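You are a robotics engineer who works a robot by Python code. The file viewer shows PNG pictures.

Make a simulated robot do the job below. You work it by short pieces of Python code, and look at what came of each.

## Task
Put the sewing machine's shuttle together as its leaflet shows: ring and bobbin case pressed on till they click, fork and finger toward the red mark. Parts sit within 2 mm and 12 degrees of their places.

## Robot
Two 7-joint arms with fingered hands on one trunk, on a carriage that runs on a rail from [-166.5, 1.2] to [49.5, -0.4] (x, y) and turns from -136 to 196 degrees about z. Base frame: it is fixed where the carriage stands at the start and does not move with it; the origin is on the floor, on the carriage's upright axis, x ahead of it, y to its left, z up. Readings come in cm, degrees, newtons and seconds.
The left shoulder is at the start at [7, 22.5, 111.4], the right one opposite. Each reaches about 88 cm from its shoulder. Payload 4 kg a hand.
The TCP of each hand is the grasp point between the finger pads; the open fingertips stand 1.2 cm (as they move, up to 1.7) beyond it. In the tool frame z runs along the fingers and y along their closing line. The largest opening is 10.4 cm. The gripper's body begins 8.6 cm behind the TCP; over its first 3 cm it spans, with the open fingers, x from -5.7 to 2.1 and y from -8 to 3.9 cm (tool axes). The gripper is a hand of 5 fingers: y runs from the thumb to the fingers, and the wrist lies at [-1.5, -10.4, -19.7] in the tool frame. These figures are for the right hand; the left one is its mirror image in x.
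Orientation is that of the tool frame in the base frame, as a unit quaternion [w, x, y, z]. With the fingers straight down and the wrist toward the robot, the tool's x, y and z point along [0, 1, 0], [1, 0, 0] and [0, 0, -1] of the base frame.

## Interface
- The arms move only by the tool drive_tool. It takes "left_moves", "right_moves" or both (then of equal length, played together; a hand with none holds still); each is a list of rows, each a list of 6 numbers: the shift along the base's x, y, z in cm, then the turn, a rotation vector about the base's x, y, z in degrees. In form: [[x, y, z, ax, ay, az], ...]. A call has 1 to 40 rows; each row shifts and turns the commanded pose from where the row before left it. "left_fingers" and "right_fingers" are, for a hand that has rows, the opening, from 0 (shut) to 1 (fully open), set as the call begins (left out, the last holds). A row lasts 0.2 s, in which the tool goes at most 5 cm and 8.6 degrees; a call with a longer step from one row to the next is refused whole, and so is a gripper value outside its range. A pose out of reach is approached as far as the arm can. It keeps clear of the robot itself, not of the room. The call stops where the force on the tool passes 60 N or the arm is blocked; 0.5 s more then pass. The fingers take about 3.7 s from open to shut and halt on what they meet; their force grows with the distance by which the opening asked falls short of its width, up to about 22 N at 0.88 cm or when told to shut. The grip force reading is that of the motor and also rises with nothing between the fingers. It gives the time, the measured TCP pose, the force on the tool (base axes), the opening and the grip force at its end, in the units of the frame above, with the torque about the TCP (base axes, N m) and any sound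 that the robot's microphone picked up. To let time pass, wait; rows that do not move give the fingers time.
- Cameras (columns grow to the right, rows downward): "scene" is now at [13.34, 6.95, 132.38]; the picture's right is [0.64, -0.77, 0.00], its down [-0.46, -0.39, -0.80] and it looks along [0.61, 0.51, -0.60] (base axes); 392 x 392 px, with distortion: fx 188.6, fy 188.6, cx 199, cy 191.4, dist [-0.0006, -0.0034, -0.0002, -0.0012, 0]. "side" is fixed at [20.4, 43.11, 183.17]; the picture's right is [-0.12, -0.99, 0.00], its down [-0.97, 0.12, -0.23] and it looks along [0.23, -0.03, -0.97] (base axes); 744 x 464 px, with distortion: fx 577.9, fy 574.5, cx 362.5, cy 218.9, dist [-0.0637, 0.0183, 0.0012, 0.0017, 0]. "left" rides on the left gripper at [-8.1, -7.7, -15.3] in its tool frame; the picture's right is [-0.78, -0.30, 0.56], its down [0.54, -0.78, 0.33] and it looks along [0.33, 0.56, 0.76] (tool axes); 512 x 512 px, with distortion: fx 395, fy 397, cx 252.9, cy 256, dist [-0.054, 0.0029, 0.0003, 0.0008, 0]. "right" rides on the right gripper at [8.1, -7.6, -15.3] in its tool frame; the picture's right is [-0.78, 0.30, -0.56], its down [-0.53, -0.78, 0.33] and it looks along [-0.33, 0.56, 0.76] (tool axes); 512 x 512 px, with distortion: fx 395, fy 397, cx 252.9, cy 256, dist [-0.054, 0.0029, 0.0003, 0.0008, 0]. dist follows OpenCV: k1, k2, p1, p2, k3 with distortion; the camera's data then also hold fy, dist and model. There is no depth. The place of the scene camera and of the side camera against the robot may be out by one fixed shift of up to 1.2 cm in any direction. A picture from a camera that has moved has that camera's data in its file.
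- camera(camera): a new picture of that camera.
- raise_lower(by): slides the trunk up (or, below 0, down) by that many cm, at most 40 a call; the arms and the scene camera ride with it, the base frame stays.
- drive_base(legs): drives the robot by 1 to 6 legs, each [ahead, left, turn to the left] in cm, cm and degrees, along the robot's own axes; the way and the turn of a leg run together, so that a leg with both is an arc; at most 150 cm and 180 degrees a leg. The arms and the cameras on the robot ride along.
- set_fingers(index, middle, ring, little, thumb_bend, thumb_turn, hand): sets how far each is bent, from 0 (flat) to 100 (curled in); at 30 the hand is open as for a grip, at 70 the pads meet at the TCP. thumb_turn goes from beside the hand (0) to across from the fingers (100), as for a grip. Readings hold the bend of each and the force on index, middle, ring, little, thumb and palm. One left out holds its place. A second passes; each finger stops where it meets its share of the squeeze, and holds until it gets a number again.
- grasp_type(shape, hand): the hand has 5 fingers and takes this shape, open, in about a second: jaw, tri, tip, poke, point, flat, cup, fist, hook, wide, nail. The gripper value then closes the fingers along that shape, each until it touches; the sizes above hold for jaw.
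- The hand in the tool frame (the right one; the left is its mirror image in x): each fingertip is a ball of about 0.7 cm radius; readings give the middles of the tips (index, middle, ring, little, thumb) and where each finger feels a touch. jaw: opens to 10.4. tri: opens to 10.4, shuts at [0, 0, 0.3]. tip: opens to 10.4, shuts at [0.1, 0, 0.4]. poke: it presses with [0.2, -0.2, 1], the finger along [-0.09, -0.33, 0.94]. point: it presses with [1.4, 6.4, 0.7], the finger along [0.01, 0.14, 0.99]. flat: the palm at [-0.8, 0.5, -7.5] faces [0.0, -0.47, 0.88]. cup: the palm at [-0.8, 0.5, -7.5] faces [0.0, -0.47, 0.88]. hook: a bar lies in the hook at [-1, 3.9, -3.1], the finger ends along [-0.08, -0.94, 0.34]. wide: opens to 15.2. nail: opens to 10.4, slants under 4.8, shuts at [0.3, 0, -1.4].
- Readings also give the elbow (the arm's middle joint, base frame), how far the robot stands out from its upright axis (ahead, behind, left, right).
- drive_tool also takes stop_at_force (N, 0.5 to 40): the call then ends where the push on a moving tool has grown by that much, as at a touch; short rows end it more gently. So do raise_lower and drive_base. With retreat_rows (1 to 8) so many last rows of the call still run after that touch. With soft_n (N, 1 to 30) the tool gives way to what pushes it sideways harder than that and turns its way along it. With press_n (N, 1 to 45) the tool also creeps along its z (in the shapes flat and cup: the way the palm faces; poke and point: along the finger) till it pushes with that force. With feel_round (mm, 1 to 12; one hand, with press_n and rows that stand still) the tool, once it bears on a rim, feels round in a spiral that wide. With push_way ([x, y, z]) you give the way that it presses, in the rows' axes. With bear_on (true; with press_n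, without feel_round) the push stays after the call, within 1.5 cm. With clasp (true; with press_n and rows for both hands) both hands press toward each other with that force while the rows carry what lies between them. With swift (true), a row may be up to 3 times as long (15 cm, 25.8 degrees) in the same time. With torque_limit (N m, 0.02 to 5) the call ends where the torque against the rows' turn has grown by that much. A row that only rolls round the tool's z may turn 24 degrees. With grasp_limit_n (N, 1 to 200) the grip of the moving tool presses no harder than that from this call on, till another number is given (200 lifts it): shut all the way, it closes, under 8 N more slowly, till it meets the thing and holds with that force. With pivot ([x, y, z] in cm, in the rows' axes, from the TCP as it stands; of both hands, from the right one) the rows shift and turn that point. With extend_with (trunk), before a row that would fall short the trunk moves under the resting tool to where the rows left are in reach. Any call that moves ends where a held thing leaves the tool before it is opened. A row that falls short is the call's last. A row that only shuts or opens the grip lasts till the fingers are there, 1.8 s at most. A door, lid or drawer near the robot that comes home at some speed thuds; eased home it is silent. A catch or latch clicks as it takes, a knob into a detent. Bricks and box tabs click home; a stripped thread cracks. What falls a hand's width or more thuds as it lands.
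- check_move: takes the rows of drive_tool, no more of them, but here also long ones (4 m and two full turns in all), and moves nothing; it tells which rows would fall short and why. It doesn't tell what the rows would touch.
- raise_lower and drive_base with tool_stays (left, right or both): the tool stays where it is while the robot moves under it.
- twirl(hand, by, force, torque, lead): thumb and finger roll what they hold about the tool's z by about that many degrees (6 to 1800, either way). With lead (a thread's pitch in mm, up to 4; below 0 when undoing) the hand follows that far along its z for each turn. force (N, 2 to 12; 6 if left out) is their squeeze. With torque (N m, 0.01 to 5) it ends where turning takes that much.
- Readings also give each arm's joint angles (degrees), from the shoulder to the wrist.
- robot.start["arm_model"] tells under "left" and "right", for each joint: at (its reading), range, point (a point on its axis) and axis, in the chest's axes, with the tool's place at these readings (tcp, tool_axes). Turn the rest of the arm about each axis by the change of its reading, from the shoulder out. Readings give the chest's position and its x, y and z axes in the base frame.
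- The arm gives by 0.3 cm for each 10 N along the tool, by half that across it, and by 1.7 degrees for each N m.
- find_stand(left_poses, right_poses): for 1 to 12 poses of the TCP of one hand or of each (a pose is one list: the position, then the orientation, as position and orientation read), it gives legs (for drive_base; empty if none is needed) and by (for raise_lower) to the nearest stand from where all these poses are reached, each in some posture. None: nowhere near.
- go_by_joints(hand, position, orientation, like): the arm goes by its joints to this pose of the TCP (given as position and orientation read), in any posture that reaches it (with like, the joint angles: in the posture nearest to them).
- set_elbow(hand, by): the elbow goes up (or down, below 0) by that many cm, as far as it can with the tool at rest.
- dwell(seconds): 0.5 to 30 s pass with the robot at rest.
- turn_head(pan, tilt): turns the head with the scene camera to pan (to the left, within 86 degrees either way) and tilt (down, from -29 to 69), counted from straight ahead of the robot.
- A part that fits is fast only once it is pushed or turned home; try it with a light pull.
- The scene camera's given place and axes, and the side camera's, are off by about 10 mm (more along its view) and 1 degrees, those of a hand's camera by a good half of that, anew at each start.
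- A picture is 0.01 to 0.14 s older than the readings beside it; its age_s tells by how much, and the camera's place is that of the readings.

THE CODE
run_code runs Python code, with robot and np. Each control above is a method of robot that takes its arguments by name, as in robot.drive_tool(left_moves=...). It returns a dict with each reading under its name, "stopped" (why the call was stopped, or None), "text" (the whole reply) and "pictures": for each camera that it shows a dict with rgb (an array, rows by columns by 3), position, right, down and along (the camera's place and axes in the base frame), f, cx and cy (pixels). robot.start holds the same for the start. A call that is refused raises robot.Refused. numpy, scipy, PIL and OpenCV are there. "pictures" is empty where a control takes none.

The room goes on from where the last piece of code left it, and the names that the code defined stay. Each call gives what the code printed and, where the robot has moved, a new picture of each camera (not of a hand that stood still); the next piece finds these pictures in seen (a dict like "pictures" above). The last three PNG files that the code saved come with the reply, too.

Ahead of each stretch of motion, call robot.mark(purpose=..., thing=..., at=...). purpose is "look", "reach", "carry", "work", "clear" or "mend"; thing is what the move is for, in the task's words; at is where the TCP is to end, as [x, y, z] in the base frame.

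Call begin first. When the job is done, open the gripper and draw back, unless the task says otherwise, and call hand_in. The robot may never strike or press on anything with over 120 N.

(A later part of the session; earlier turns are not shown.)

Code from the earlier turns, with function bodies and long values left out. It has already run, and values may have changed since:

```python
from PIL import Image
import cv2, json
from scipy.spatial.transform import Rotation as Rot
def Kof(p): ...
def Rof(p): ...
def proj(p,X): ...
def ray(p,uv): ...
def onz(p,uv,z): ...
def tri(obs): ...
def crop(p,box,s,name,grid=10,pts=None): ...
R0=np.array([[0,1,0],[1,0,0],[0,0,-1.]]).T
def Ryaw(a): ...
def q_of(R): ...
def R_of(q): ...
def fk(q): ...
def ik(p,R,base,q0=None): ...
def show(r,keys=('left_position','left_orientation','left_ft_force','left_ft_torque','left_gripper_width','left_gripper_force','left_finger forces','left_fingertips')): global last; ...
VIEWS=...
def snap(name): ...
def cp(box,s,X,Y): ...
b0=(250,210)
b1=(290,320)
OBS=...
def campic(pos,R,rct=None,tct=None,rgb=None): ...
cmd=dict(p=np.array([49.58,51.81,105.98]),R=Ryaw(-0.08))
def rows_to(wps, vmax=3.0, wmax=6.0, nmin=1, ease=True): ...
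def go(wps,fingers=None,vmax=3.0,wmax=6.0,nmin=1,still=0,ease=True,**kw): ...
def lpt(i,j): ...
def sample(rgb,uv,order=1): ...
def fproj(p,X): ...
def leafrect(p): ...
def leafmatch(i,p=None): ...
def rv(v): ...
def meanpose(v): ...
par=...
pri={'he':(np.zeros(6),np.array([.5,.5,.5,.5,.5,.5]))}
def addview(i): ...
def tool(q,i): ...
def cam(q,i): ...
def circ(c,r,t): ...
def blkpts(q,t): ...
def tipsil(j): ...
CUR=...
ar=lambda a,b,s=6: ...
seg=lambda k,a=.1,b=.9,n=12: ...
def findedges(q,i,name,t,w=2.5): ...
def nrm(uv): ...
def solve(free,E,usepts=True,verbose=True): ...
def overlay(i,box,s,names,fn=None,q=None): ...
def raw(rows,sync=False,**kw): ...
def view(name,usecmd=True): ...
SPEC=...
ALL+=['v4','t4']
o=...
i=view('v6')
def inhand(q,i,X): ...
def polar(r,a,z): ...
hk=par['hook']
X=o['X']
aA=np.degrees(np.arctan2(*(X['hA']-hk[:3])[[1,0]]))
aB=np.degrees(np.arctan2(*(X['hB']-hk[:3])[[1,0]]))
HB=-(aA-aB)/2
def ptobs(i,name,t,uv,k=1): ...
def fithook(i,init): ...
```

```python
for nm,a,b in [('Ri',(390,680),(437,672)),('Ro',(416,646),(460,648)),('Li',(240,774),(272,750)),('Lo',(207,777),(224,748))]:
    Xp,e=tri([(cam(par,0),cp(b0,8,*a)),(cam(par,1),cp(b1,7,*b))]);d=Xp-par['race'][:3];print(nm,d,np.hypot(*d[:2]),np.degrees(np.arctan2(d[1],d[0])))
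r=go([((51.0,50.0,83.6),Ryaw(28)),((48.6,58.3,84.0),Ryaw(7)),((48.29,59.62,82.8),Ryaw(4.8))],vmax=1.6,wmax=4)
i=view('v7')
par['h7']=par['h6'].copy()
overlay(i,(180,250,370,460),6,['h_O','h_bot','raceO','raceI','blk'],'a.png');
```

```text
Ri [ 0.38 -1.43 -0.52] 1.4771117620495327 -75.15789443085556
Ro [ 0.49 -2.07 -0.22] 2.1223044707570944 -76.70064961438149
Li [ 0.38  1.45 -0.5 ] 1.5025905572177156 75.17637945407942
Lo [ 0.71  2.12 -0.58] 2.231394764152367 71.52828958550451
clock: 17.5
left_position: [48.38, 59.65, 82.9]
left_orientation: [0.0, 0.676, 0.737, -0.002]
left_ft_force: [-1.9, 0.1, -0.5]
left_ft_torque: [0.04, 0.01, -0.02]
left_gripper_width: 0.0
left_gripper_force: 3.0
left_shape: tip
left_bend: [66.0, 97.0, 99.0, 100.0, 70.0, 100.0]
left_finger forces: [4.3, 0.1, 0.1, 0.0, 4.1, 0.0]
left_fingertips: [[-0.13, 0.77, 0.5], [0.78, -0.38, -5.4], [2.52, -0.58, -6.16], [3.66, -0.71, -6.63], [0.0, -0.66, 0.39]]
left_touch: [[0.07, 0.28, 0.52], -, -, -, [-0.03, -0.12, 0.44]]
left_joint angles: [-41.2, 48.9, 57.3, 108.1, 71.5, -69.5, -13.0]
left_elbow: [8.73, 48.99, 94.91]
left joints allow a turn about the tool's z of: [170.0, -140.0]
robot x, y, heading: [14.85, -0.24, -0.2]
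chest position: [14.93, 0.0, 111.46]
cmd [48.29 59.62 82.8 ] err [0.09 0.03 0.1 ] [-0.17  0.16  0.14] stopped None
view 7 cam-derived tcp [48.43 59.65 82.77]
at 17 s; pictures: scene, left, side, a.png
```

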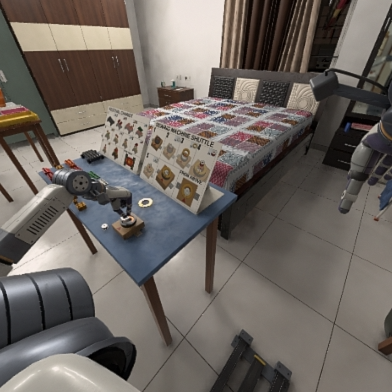

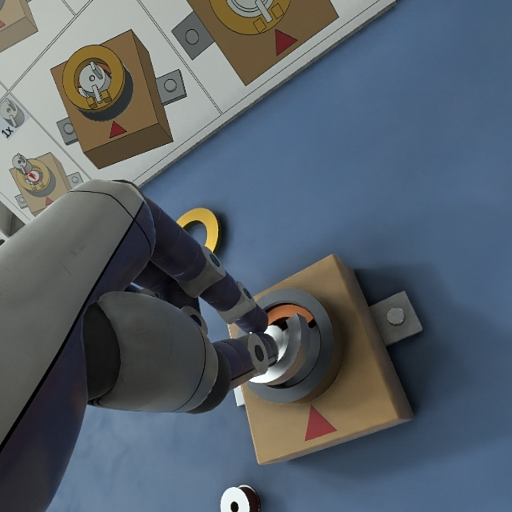

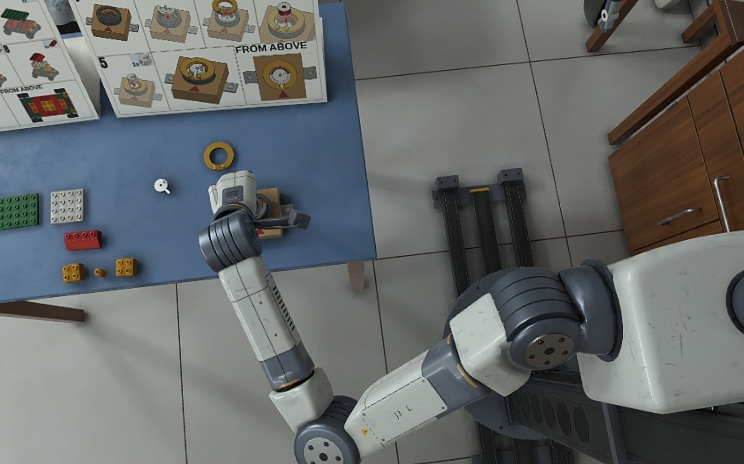

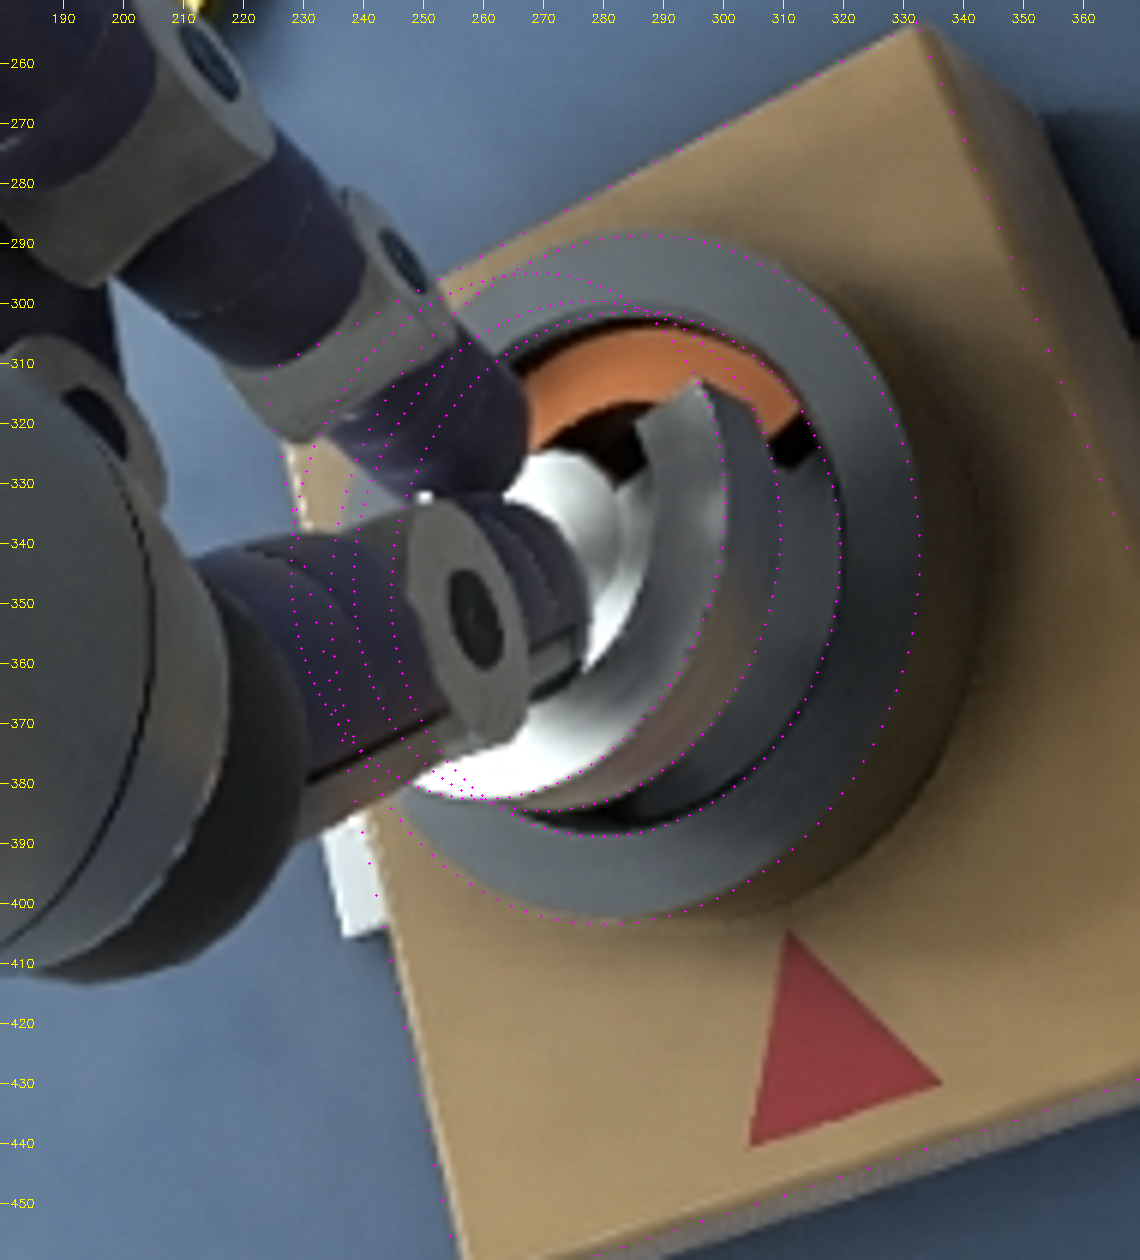

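```python
print(leafmatch(7),leafmatch(6))
b7=(180,250)
OBS['T0'][7]=cp(b7,6,789,928);OBS['T1'][7]=cp(b7,6,749,1149);OBS['T2'][7]=cp(b7,6,944,1083)
SPEC+=[(7,'raceO',ar(150,385,5)),(7,'raceI',np.r_[ar(165,205,5),ar(-60,20,5)]),(7,'blk',np.r_[seg(0,.1,.7),seg(1,.65,.95,6)]),(7,'ringO',ar(-60,10,8)),(7,'ringI',ar(-70,0,10))]
SPEC=[s for s in SPEC if not(s[0]==4 and s[1]=='blk')]
ALL+=['v6','v7']
for it,w in enumerate((2.5,1.5)):
    E=[findedges(par,*s,w=(w if s[0]==7 else 1.5)) for s in SPEC]
    o=solve(ALL,E,verbose=it==1)
fithook(7,[0,0,-5,.05,0,-1.04])
p,R=tool(par,7);print(p,Rot.from_matrix(R@R0.T).as_rotvec(degrees=True))
print('hook bottom centre - race',inhand(par,7,[[0,0,-.88]])-par['race'][:3])
print('hook rot',Rot.from_matrix(R@R0.T@rv(par['h7'][:3])).as_rotvec(degrees=True))
d=onz(cam(par,7),[cp(b7,6,803,410),cp(b7,6,768,440)],par['race'][2]-.45)-par['race'][:3];print(d,np.degrees(np.arctan2(d[:,1],d[:,0])))
overlay(7,(180,250,370,460),6,['h_O','h_bot','raceO','raceI','blk'],'a.png');
```

```text
7 5
he [0.33, 0.066, -0.627, 0.001, 0.431, 0.316] +- [0.12 0.1  0.16 0.06 0.06 0.09]
race [48.376, 59.685, 80.139, 2.902, 2.22] +- [0.05 0.07 0.09 0.01 0.01]
blk [-0.483, 78.72, 4.983, 3.944, 3.928] +- [0.2  0.09 0.01 0.01 0.01]
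hook [51.202, 48.832, 76.852, 2.104, 1.45, 0.778, 76.159] +- [0.04 0.06 0.1  0.01 0.01 0.01 0.1 ]
ring [60.783, 66.721, 76.575, 2.909, 1.774] +- [0.07 0.08 0.11 0.01 0.01]
tipr [0.685, 0.826] +- [0.01 0.02]
v0 [0.011, -0.027, -0.071, 0.008, -0.012, -0.023] +- [0.07 0.07 0.06 0.04 0.04 0.04]
v1 [0.0, -0.014, -0.045, 0.017, 0.056, 0.019] +- [0.07 0.08 0.05 0.04 0.04 0.03]
v2 [-0.006, -0.026, -0.048, 0.013, -0.02, -0.024] +- [0.07 0.07 0.05 0.03 0.03 0.03]
v3 [-0.006, 0.046, 0.06, -0.036, -0.015, 0.035] +- [0.09 0.07 0.06 0.03 0.03 0.03]
t1 [-0.005, -0.019, 0.012, -0.008, 0.018, 0.002] +- [0.03 0.04 0.04 0.03 0.04 0.05]
t2 [-0.035, 0.0, 0.016, 0.01, -0.078, 0.021] +- [0.03 0.03 0.04 0.03 0.03 0.04]
t3 [-0.007, 0.038, -0.012, 0.06, -0.028, -0.023] +- [0.03 0.03 0.04 0.03 0.03 0.04]
v4 [-0.052, 0.082, 0.03, 0.024, -0.028, -0.048] +- [0.11 0.09 0.07 0.03 0.03 0.04]
t4 [-0.004, 0.045, -0.018, 0.0, -0.0, 0.0] +- [0.03 0.03 0.04 0.05 0.05 0.05]
v6 [0.003, -0.026, 0.032, 0.0, 0.01, 0.011] +- [0.1  0.1  0.09 0.04 0.04 0.04]
v7 [0.027, -0.016, 0.015, -0.026, 0.009, 0.031] +- [0.09 0.07 0.06 0.03 0.03 0.03]
[(0, 'raceO', 57, 0.52), (0, 'raceI', 21, 0.24), (0, 'blk', 44, 0.31), (0, 'ringO', 36, 0.33), (0, 'ringI', 27, 0.09), (1, 'raceO', 60, 0.24), (1, 'raceI', 21, 0.48), (1, 'blk', 43, 0.37), (1, 'ringO', 36, 0.11), (1, 'ringI', 27, 0.1), (2, 'raceO', 29, 0.23), (2, 'raceI', 14, 0.19), (2, 'blk', 28, 0.51), (3, 'blk', 12, 0.23), (0, 'hookO', 30, 0.09), (1, 'hookO', 30, 0.08), (2, 'hookO', 30, 0.1), (3, 'hookO', 36, 0.1), (3, 'hookI', 23, 0.15), (2, 'hookI', 13, 0.1), (3, 'hub', 8, 0.07), (2, 'hub', 13, 0.08), (1, 'idx', 17, 0.26), (2, 'idx', 14, 0.09), (3, 'idx', 14, 0.13), (1, 'thb', 6, 0.71), (2, 'thb', 12, 0.19), (3, 'thb', 13, 0.38), (4, 'hookO', 26, 0.26), (4, 'hub', 10, 0.09),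 (4, 'idx', 14, 0.12), (7, 'raceO', 37, 0.18), (7, 'raceI', 17, 0.9), (7, 'blk', 18, 0.14), (7, 'ringO', 9, 0.07), (7, 'ringI', 8, 0.19)]
pt rms 0.11692971248729479
h7 [-0.53, 3.22, -4.6, 0.056, 0.056, -1.041] +- [0.66 0.45 0.46 0.02 0.02 0.05]
[(7, 'h_O', 24, 0.3), (7, 'h_hub', 6, 0.12), (7, 'h_B', 4, 0.61), (7, 'h_bot', 4, 0.63)]
[48.34 59.65 82.85] [-0.05  0.06  5.04]
hook bottom centre - race [[-0.04  0.01  0.8 ]]
hook rot [-0.72  3.25  0.44]
[[ 0.62 -1.97 -0.45]
 [ 0.51 -1.58 -0.45]] [-72.67 -72.11]
at 17 s; pictures: a.png
```

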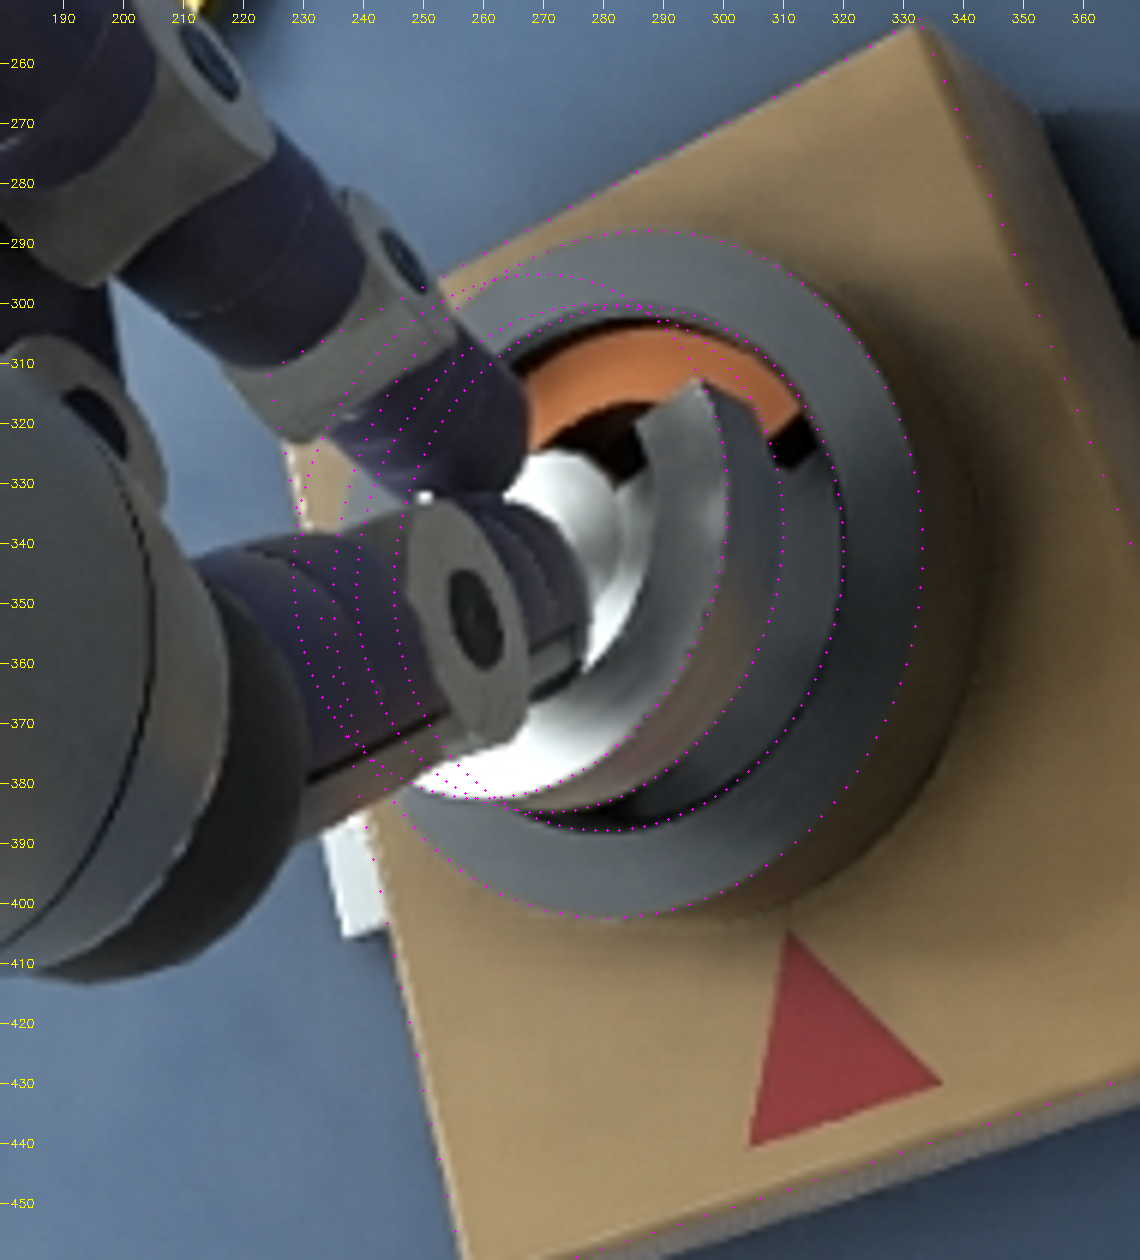

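```python
r=raw([[0.04,0,-0.25,0,-.5,-.3],[0.03,-.01,-0.3,0,-.5,-.3]]+[[0,0,-0.15]]*8+[[0,0,-0.08]]*8,stop_at_force=2.5)
i=view('v8',usecmd=False)
par['h8']=par['h7'].copy()
overlay(i,(180,250,370,460),6,['h_O','raceO','raceI'],'a.png');
```

```text
clock: 19.9
left_position: [48.59, 59.5, 81.68]
left_orientation: [0.005, 0.68, 0.733, 0.005]
left_ft_force: [0.6, -0.4, 0.5]
left_ft_torque: [-0.01, -0.02, 0.04]
left_gripper_width: 0.0
left_gripper_force: 3.5
left_shape: tip
left_bend: [66.0, 97.0, 99.0, 100.0, 70.0, 100.0]
left_finger forces: [4.8, 0.1, 0.0, 0.0, 4.2, 0.0]
left_fingertips: [[-0.12, 0.8, 0.47], [0.78, -0.38, -5.4], [2.52, -0.58, -6.16], [3.66, -0.71, -6.63], [-0.04, -0.73, 0.24]]
left_touch: [[-0.02, 0.33, 0.42], -, -, -, [-0.07, -0.09, 0.35]]
left_joint angles: [-40.7, 47.6, 55.7, 107.4, 71.3, -67.5, -15.1]
left_elbow: [8.36, 48.81, 94.42]
left joints allow a turn about the tool's z of: [170.0, -160.0]
robot x, y, heading: [14.85, -0.24, -0.2]
chest position: [14.93, -0.03, 111.45]
stopped in row 10 (left hand): the force on the tool changed by as much as was asked; the commanded pose now lies on the row's line, as far along as the tool got
cmd [48.36 59.61 80.41] err [ 0.23 -0.11  1.27] [0.03 0.19 0.1 ] stopped stopped in row 10 (left hand): the force on the tool changed by as much as was asked; the commanded pose now lies on the row's line, as far along as the tool got
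view 8 cam-derived tcp [48.41 59.61 81.61]
at 20 s; pictures: scene, left, side, a.png
```

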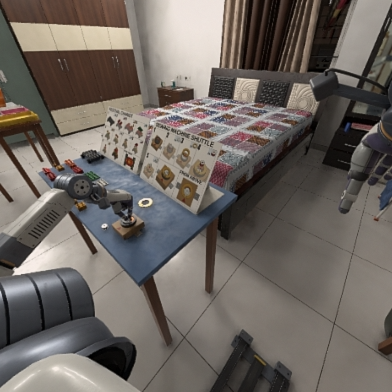

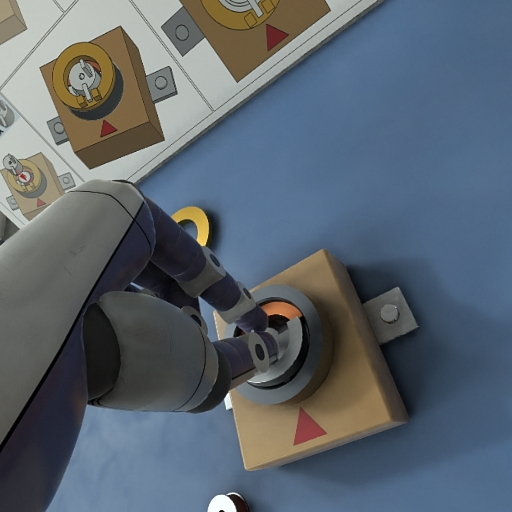

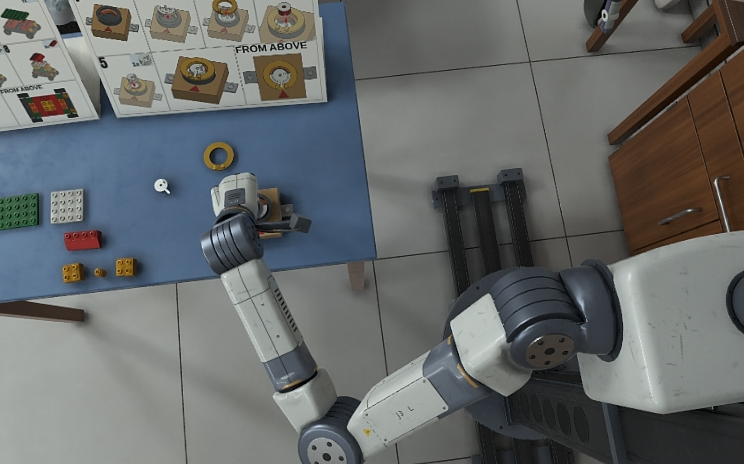

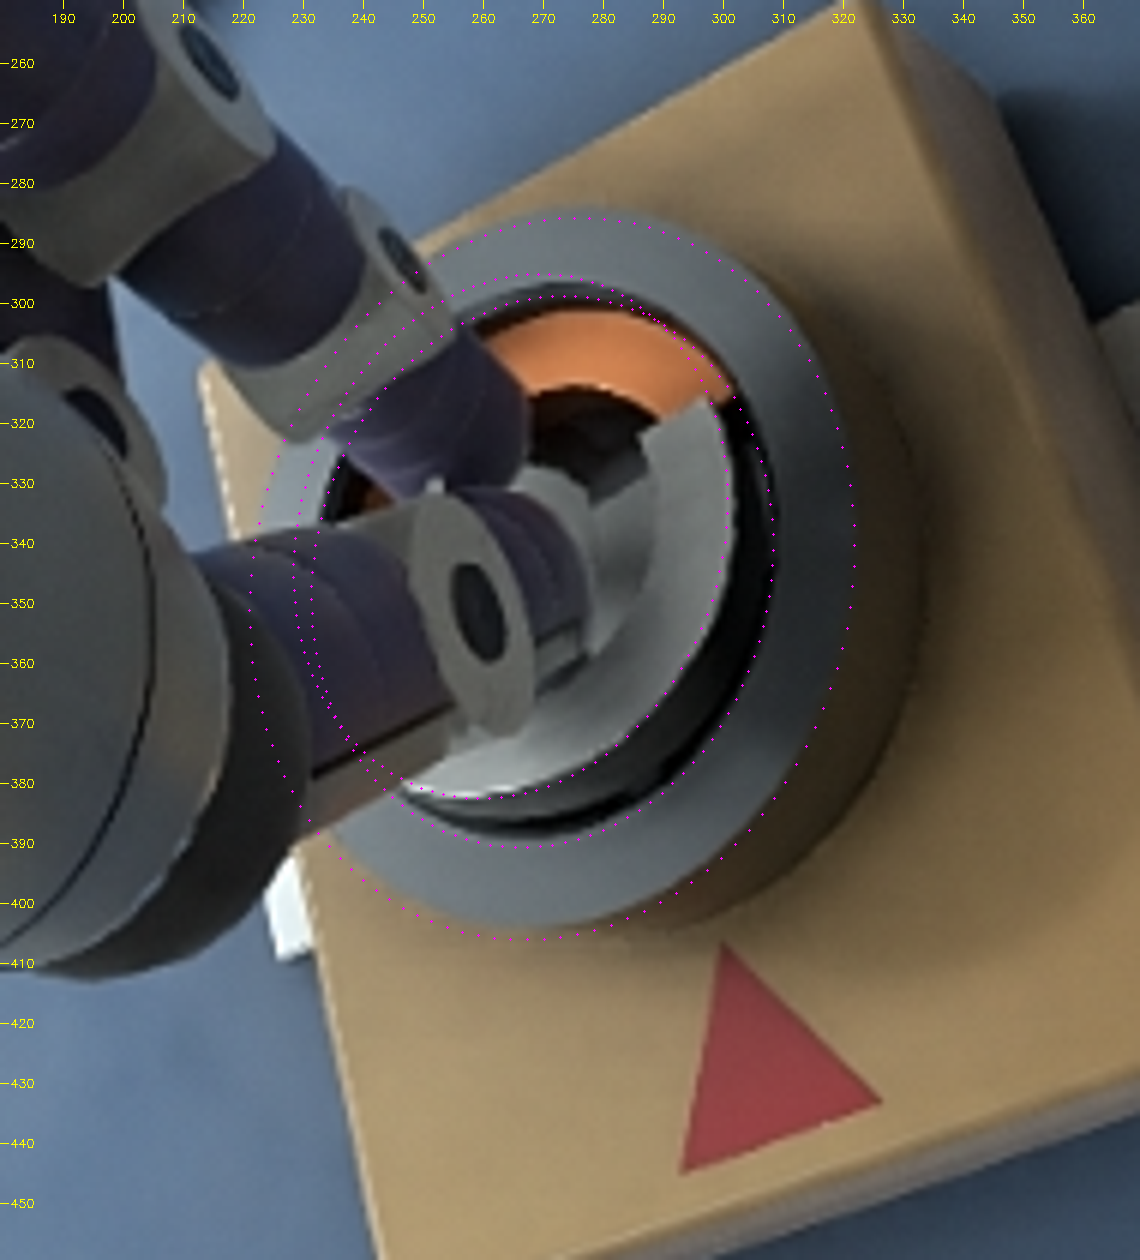

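```python
def fitview(i,spec,w0=3):
    for it,w in enumerate((w0,1.5)):
        Ev=[findedges(par,i,n,t,w) for n,t in spec]
        solve(['v%d'%i],Ev,False,it==1)
    p,R=tool(par,i);print('tool',p,Rot.from_matrix(R@R0.T).as_rotvec(degrees=True))
RS=[('raceO',ar(150,385,5)),('raceI',np.r_[ar(165,205,5),ar(-30,20,5)]),('blk',np.r_[seg(0,.1,.7),seg(1,.65,.95,6)])]
fitview(8,RS)
def fithook(i,init,pin,zs=.06,spec=None):
    par['h%d'%i]=np.array(init,float);pri['h%d'%i]=(np.array(init,float),np.array([8,8,10,.3,.3,zs]))
    for it,w in enumerate((4,2,1.5)):
        Eh=[findedges(par,i,n,t,w) for n,t in spec or [('h_O',ar(180,272,4)),('h_hub',ar(-30,0,8)),('h_B',np.linspace(1.6,2,5))]]
        if pin: Eh.append(ptobs(i,'h_pin',1.04,pin))
        solve(['h%d'%i],Eh,False,it==2)
    p,R=tool(par,i)
    print('hook bottom centre - race',inhand(par,i,[[0,0,-.88]])-par['race'][:3],'rot',Rot.from_matrix(R@R0.T@rv(par['h%d'%i][:3])).as_rotvec(degrees=True))
    for a in (HB,-HB):
        d=inhand(par,i,polar([1.45,2.1],a,-.88))-par['race'][:3];print('end',d.tolist(),np.degrees(np.arctan2(d[:,1],d[:,0])))
fithook(8,[0,3,-8,.05,0,-1.0],cp(b7,6,434,485))
overlay(8,(220,280,330,410),10,['h_O','h_I','h_hub','h_bot','raceI',('h_B',np.linspace(1.45,2.1,9)),('h_pin',np.linspace(-.7,1.05,8))],'a.png');
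# top-down view of the race from the early pictures
def topdown(c,cen,z,half=3.3,n=660):
    g=np.linspace(half,-half,n);Yg,Xg=np.meshgrid(g,g)
    return sample(c['rgb'],fproj(c,np.stack([Xg+cen[0],Yg+cen[1],0*Xg+z],-1)),3).clip(0,255).astype(np.uint8).copy()
def tdp(xy,half=3.3,n=660): return (int(round((half-xy[1])/2/half*(n-1))),int(round((half-xy[0])/2/half*(n-1))))
ims=[]
for j in (0,1,7,8):
    im=topdown(cam(par,j),par['race'],par['race'][2]-.45)
    for a in (-80,-70,70,80): cv2.line(im,tdp([0,0]),tdp(polar(3,a,0)),(0,255,255),1)
    for rr in (1.45,2.15): cv2.circle(im,tdp([0,0]),int(rr*100),(0,255,0),1)
    ims.append(im)
Image.fromarray(np.vstack([np.hstack(ims[:2]),np.hstack(ims[2:])])).save('b.png')
```

```text
v8 [0.057, -0.016, 0.005, -0.066, 0.059, -0.017] +- [0.1  0.09 0.11 0.01 0.01 0.02]
[(8, 'raceO', 38, 0.3), (8, 'raceI', 16, 0.6), (8, 'blk', 16, 0.11)]
tool [48.44 59.62 81.63] [ 0.09 -0.85  4.35]
h8 [12.758, 4.353, -4.165, 0.083, 0.17, -1.01] +- [1.49 0.73 0.51 0.02 0.03 0.05]
[(8, 'h_O', 24, 0.16), (8, 'h_hub', 3, 0.45), (8, 'h_B', 5, 0.19), (8, 'h_pin', 2, 0.21)]
hook bottom centre - race [[ 0.08  0.3  -0.38]] rot [12.7   3.99  0.26]
end [[0.34768125587449816, -1.0844831259392222, -0.7076373330277335], [0.46652979803087646, -1.7059871307596666, -0.8563242390398642]] [-72.22 -74.71]
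end [[0.3568498192053582, 1.6949543560521434, -0.08133356303926575], [0.47980840699281657, 2.3194050845381824, 0.05073639335721225]] [78.11 78.31]
at 20 s; pictures: a.png, b.png
```

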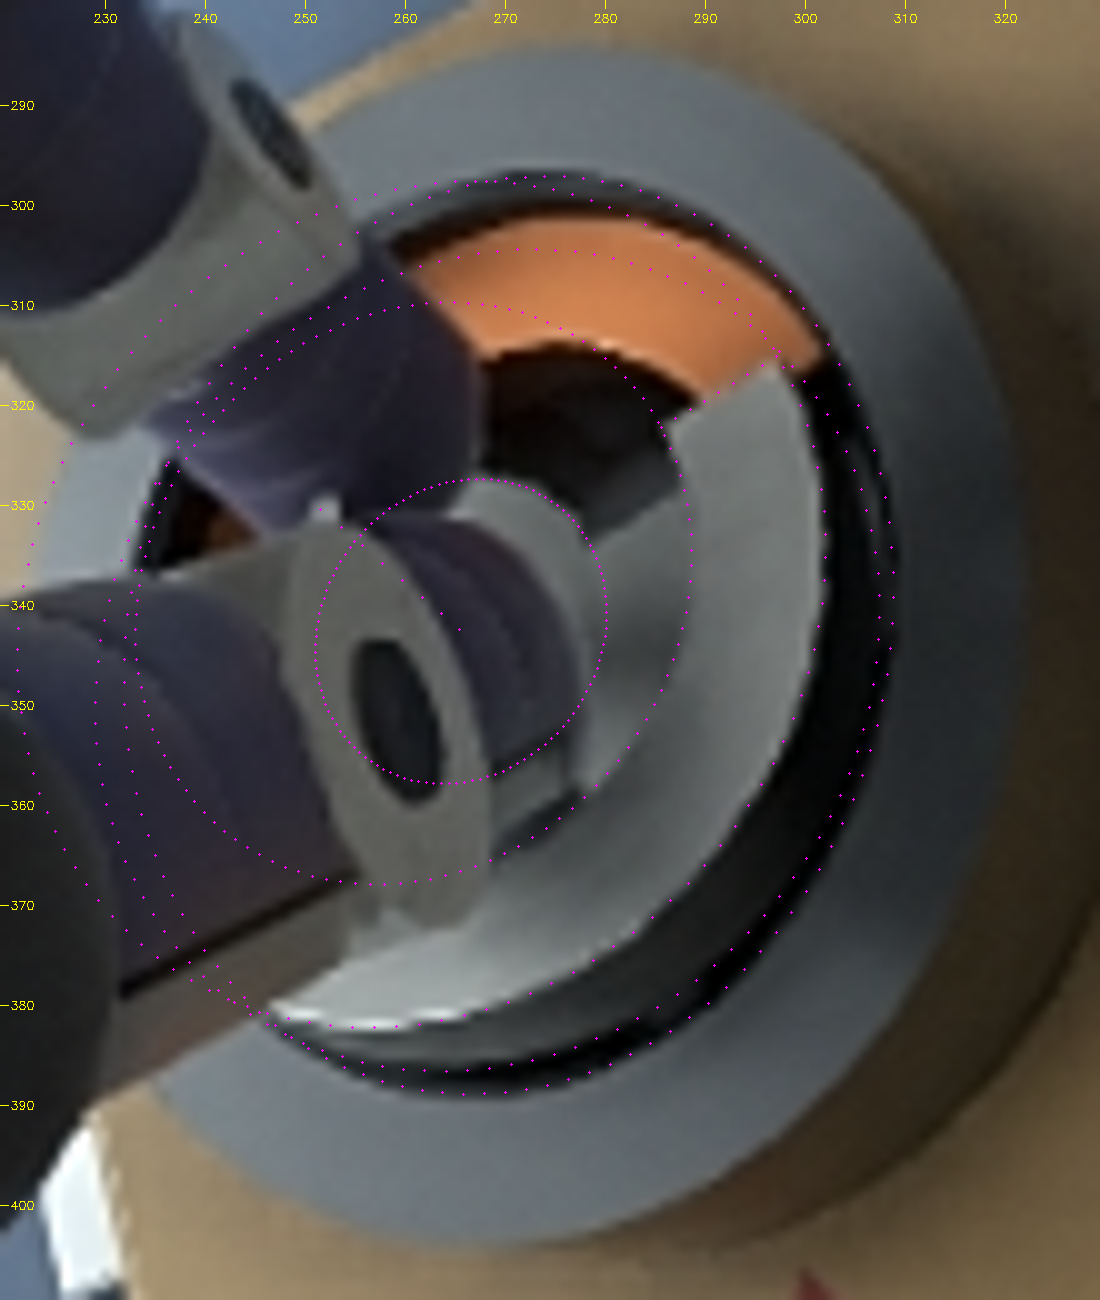

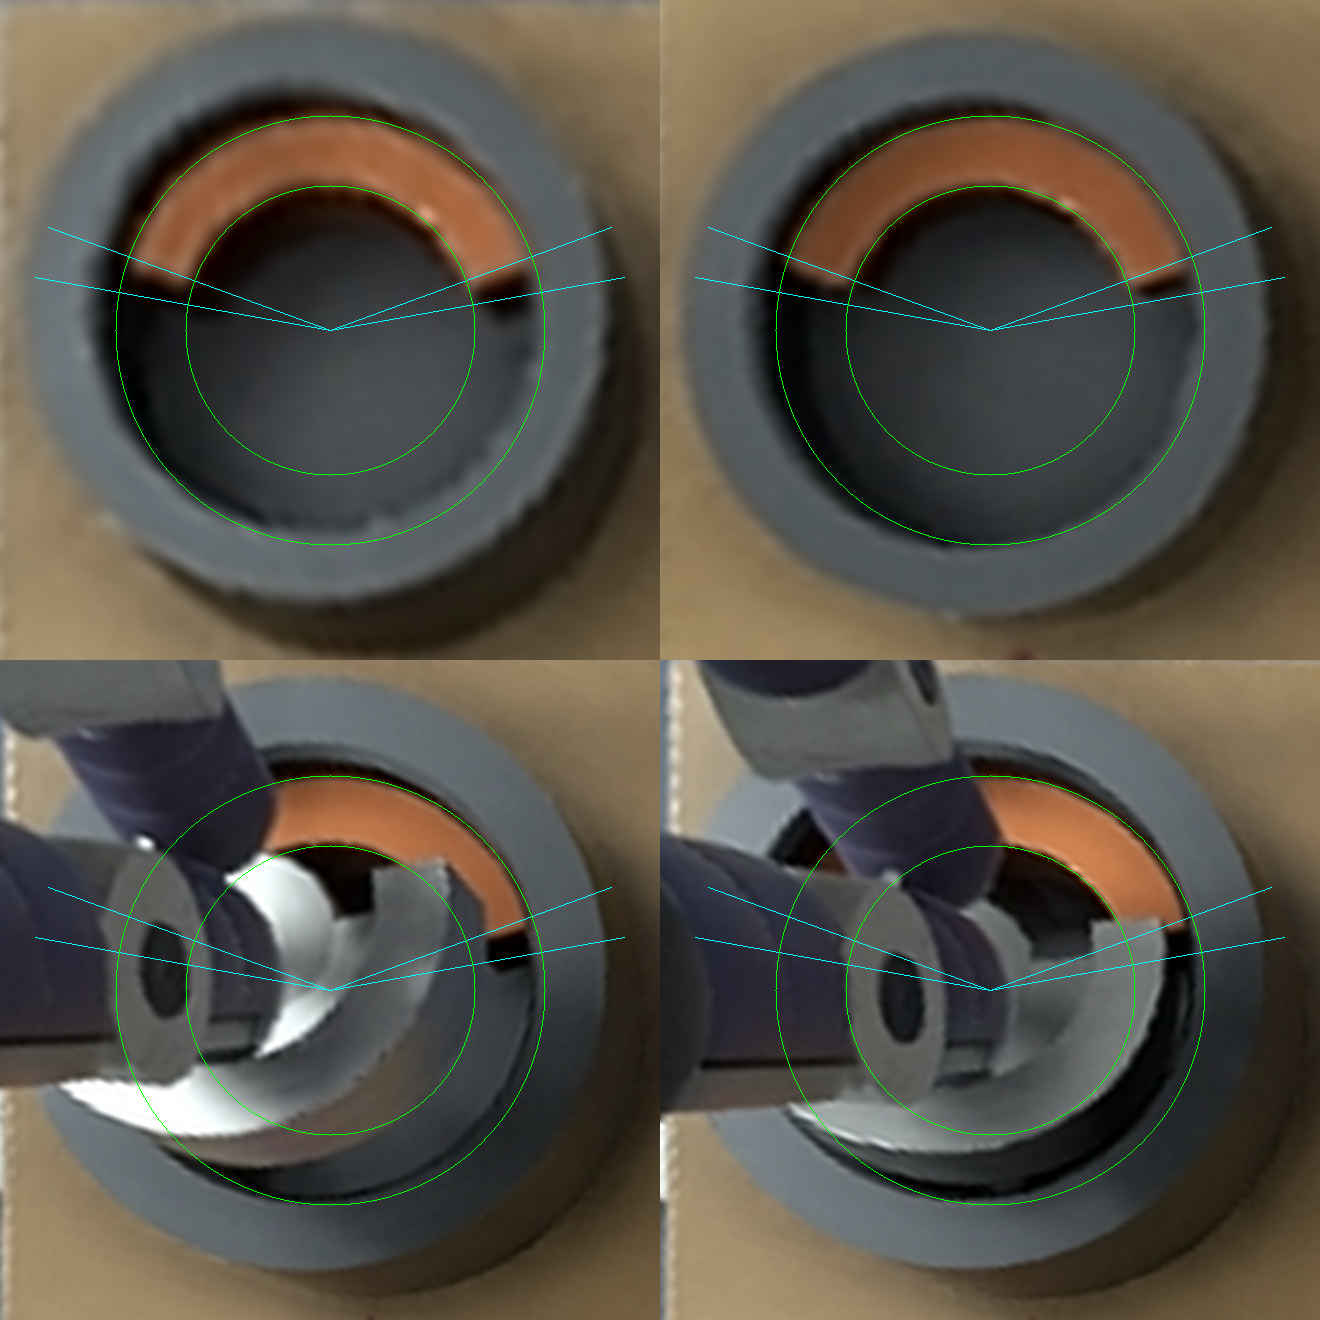

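```python
def plan_part(i,local,target,Rtarget):
    # commanded pose that brings the part's point `local` to target with part orientation Rtarget
    p,R=tool(par,i);h=par['h%d'%i];Rp=R@R0.T@rv(h[:3]);X=inhand(par,i,[local])[0]
    D=Rtarget@Rp.T;pn=np.array(target)+D@(p-X)
    return cmd['p']+(pn-p),D@cmd['R']
cmd['p'][2]=81.6
RC=par['race'][:3].copy()
robot.mark(purpose='mend',thing='shuttle hook',at=[48.25,59.65,80.8])
w1=plan_part(8,[0,0,-.88],RC+[-0.02,0.03,-0.27],rv([6.5,2.5,.4]))
w2=plan_part(8,[0,0,-.88],RC+[-0.08,-0.05,-0.25],rv([1,1,.5]))
print(w1[0],w2[0])
r=go([w1,w2],vmax=.2,wmax=2.5)
i=view('v9',usecmd=False)
par['h9']=par['h8'].copy()
fitview(9,RS)
overlay(9,(220,280,330,410),10,['h_O','h_hub','raceI',('h_B',np.linspace(1.45,2.1,9)),('h_pin',np.linspace(-.7,1.05,8))],'a.png');
```

```text
[48.21 59.54 81.73] [48.1  59.64 81.76]
clock: 21.8
left_position: [48.07, 59.63, 81.71]
left_orientation: [0.094, 0.674, 0.731, -0.05]
left_ft_force: [0.6, 0.5, 0.6]
left_ft_torque: [-0.01, 0.02, -0.01]
left_gripper_width: 0.0
left_gripper_force: 2.9
left_shape: tip
left_bend: [66.0, 98.0, 100.0, 100.0, 70.0, 100.0]
left_finger forces: [5.6, 0.1, 0.1, 0.1, 4.9, 0.0]
left_fingertips: [[-0.24, 0.73, 0.58], [0.79, -0.4, -5.53], [2.46, -0.53, -6.24], [3.61, -0.7, -6.75], [-0.03, -0.76, 0.4]]
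left_touch: [[-0.03, 0.18, 0.52], -, -, -, [-0.06, -0.16, 0.31]]
left_joint angles: [-37.6, 46.7, 57.3, 99.7, 83.2, -70.5, -19.9]
left_elbow: [9.23, 48.28, 93.43]
left joints allow a turn about the tool's z of: [150.0, -180.0]
robot x, y, heading: [14.85, -0.24, -0.2]
chest position: [14.94, -0.02, 111.45]
cmd [48.1  59.64 81.76] err [-0.03 -0.01 -0.05] [0.13 0.05 0.03] stopped None
view 9 cam-derived tcp [48.22 59.62 81.61]
v9 [0.037, -0.018, -0.016, -0.0, 0.09, 0.072] +- [0.11 0.09 0.1  0.01 0.01 0.02]
[(9, 'raceO', 34, 0.45), (9, 'raceI', 9, 0.35), (9, 'blk', 17, 0.33)]
tool [48.14 59.72 81.73] [-11.65  -3.65   4.68]
at 22 s; pictures: scene, left, side, a.png
```

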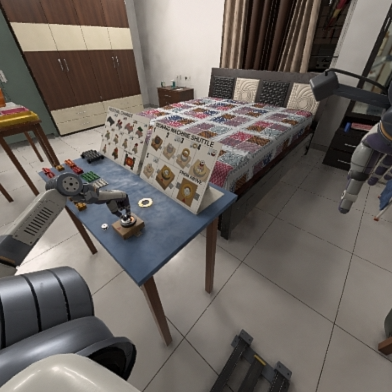

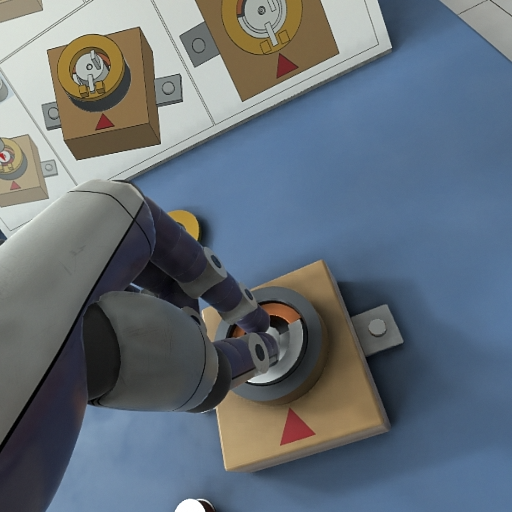

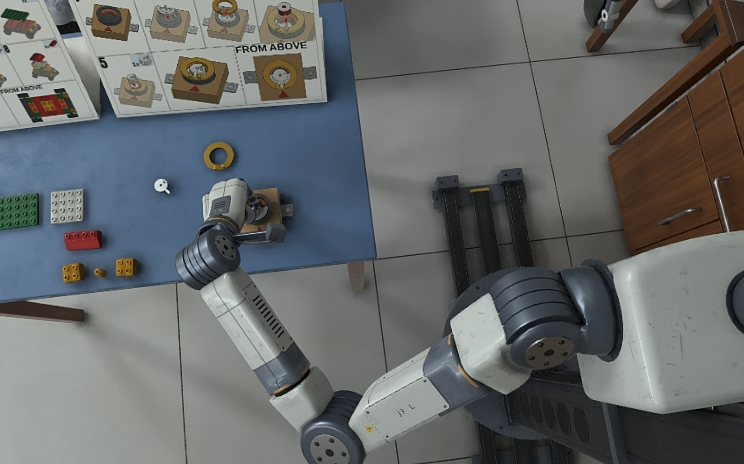

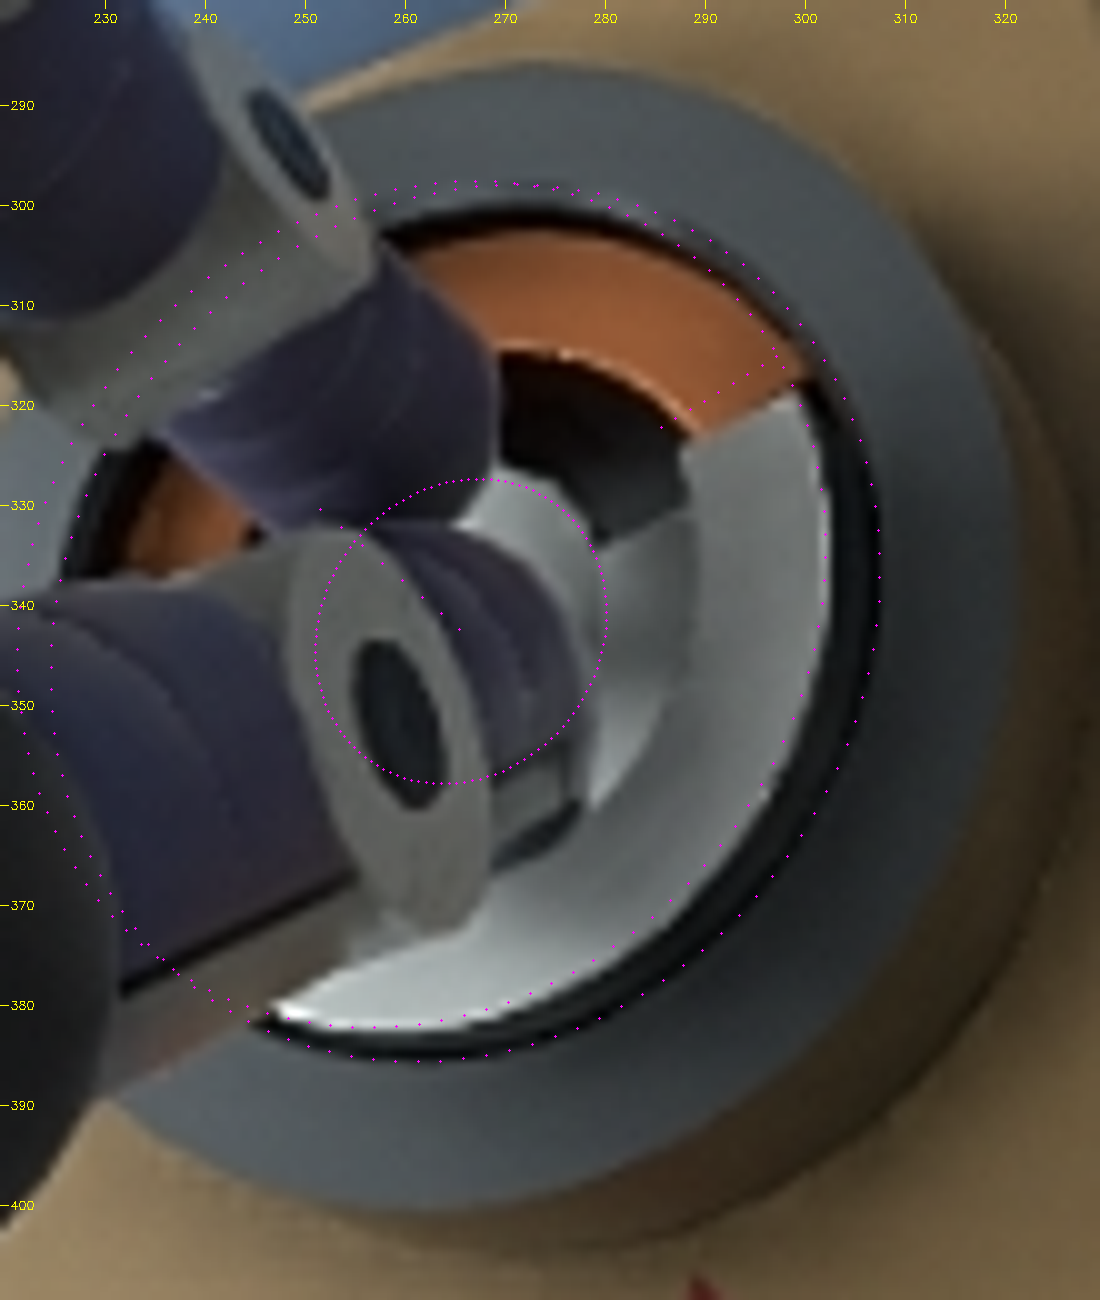

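```python
CUR['h_Bf']=lambda q,i,t,c:inhand(q,i,polar(t,HB,-.69))
HS=[('h_O',ar(180,268,4)),('h_hub',ar(-45,-5,8)),('h_B',np.linspace(1.6,2,5)),('h_Bf',np.linspace(.88,1.1,3)),('h_I',ar(268,276,4))]
fithook(9,[13,3,-8,.1,0.15,-1.05],None,spec=HS)
fithook(8,[13,3,-5,.1,0.15,-1.0],None,spec=HS)
def gam(im,g=0.6): return (255*(im/255.)**g).astype(np.uint8)
NM=['h_O','h_I','h_hub','h_bot',('h_B',np.linspace(1.45,2.1,9)),('h_Bf',np.linspace(.8,1.45,9)),('h_pin',np.linspace(-.7,1.05,8))]
Image.fromarray(gam(overlay(9,(220,280,330,410),10,NM))).save('a.png')
Image.fromarray(np.hstack([crop(VIEWS[j]['side'],(230,182,285,235),12,None) for j in (6,9)])).save('b.png')
Image.fromarray(np.hstack([gam(crop(VIEWS[j]['pic'],(235,305,305,365),9,None)) for j in (8,9)])).save('c.png')
```

```text
h9 [11.887, 0.651, -10.405, 0.095, 0.168, -1.056] +- [0.97 0.59 0.42 0.02 0.03 0.06]
[(9, 'h_O', 23, 0.1), (9, 'h_hub', 4, 0.22), (9, 'h_B', 5, 0.06), (9, 'h_Bf', 3, 0.1), (9, 'h_I', 3, 0.14)]
hook bottom centre - race [[-0.02 -0.   -0.35]] rot [ 0.56 -3.53 -5.37]
end [[0.11524349289355484, -1.443790977283939, -0.34999282382824504], [0.1761216352457211, -2.0909334265528017, -0.35070144082447996]] [-85.44 -85.19]
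end [[0.38096123060093134, 1.3927032169671847, -0.31382708035206974], [0.5609542208908849, 2.0170926478798563, -0.2983234675141375]] [74.7  74.46]
h8 [12.886, 3.615, -4.588, 0.094, 0.173, -1.011] +- [0.97 0.51 0.45 0.02 0.03 0.06]
[(8, 'h_O', 23, 0.14), (8, 'h_hub', 4, 0.17), (8, 'h_B', 5, 0.18), (8, 'h_Bf', 3, 0.1), (8, 'h_I', 3, 0.12)]
hook bottom centre - race [[ 0.11  0.31 -0.38]] rot [12.86  3.26 -0.16]
end [[0.36210099606366697, -1.0794875139465105, -0.7086375029268766], [0.47723879658994406, -1.7016495454326375, -0.8574921080522273]] [-71.46 -74.33]
end [[0.3882638084070962, 1.6982203164510423, -0.07518039518220121], [0.5151297661907677, 2.3212376572120945, 0.05992853075039761]] [77.12 77.49]
at 22 s; pictures: a.png, b.png, c.png
```

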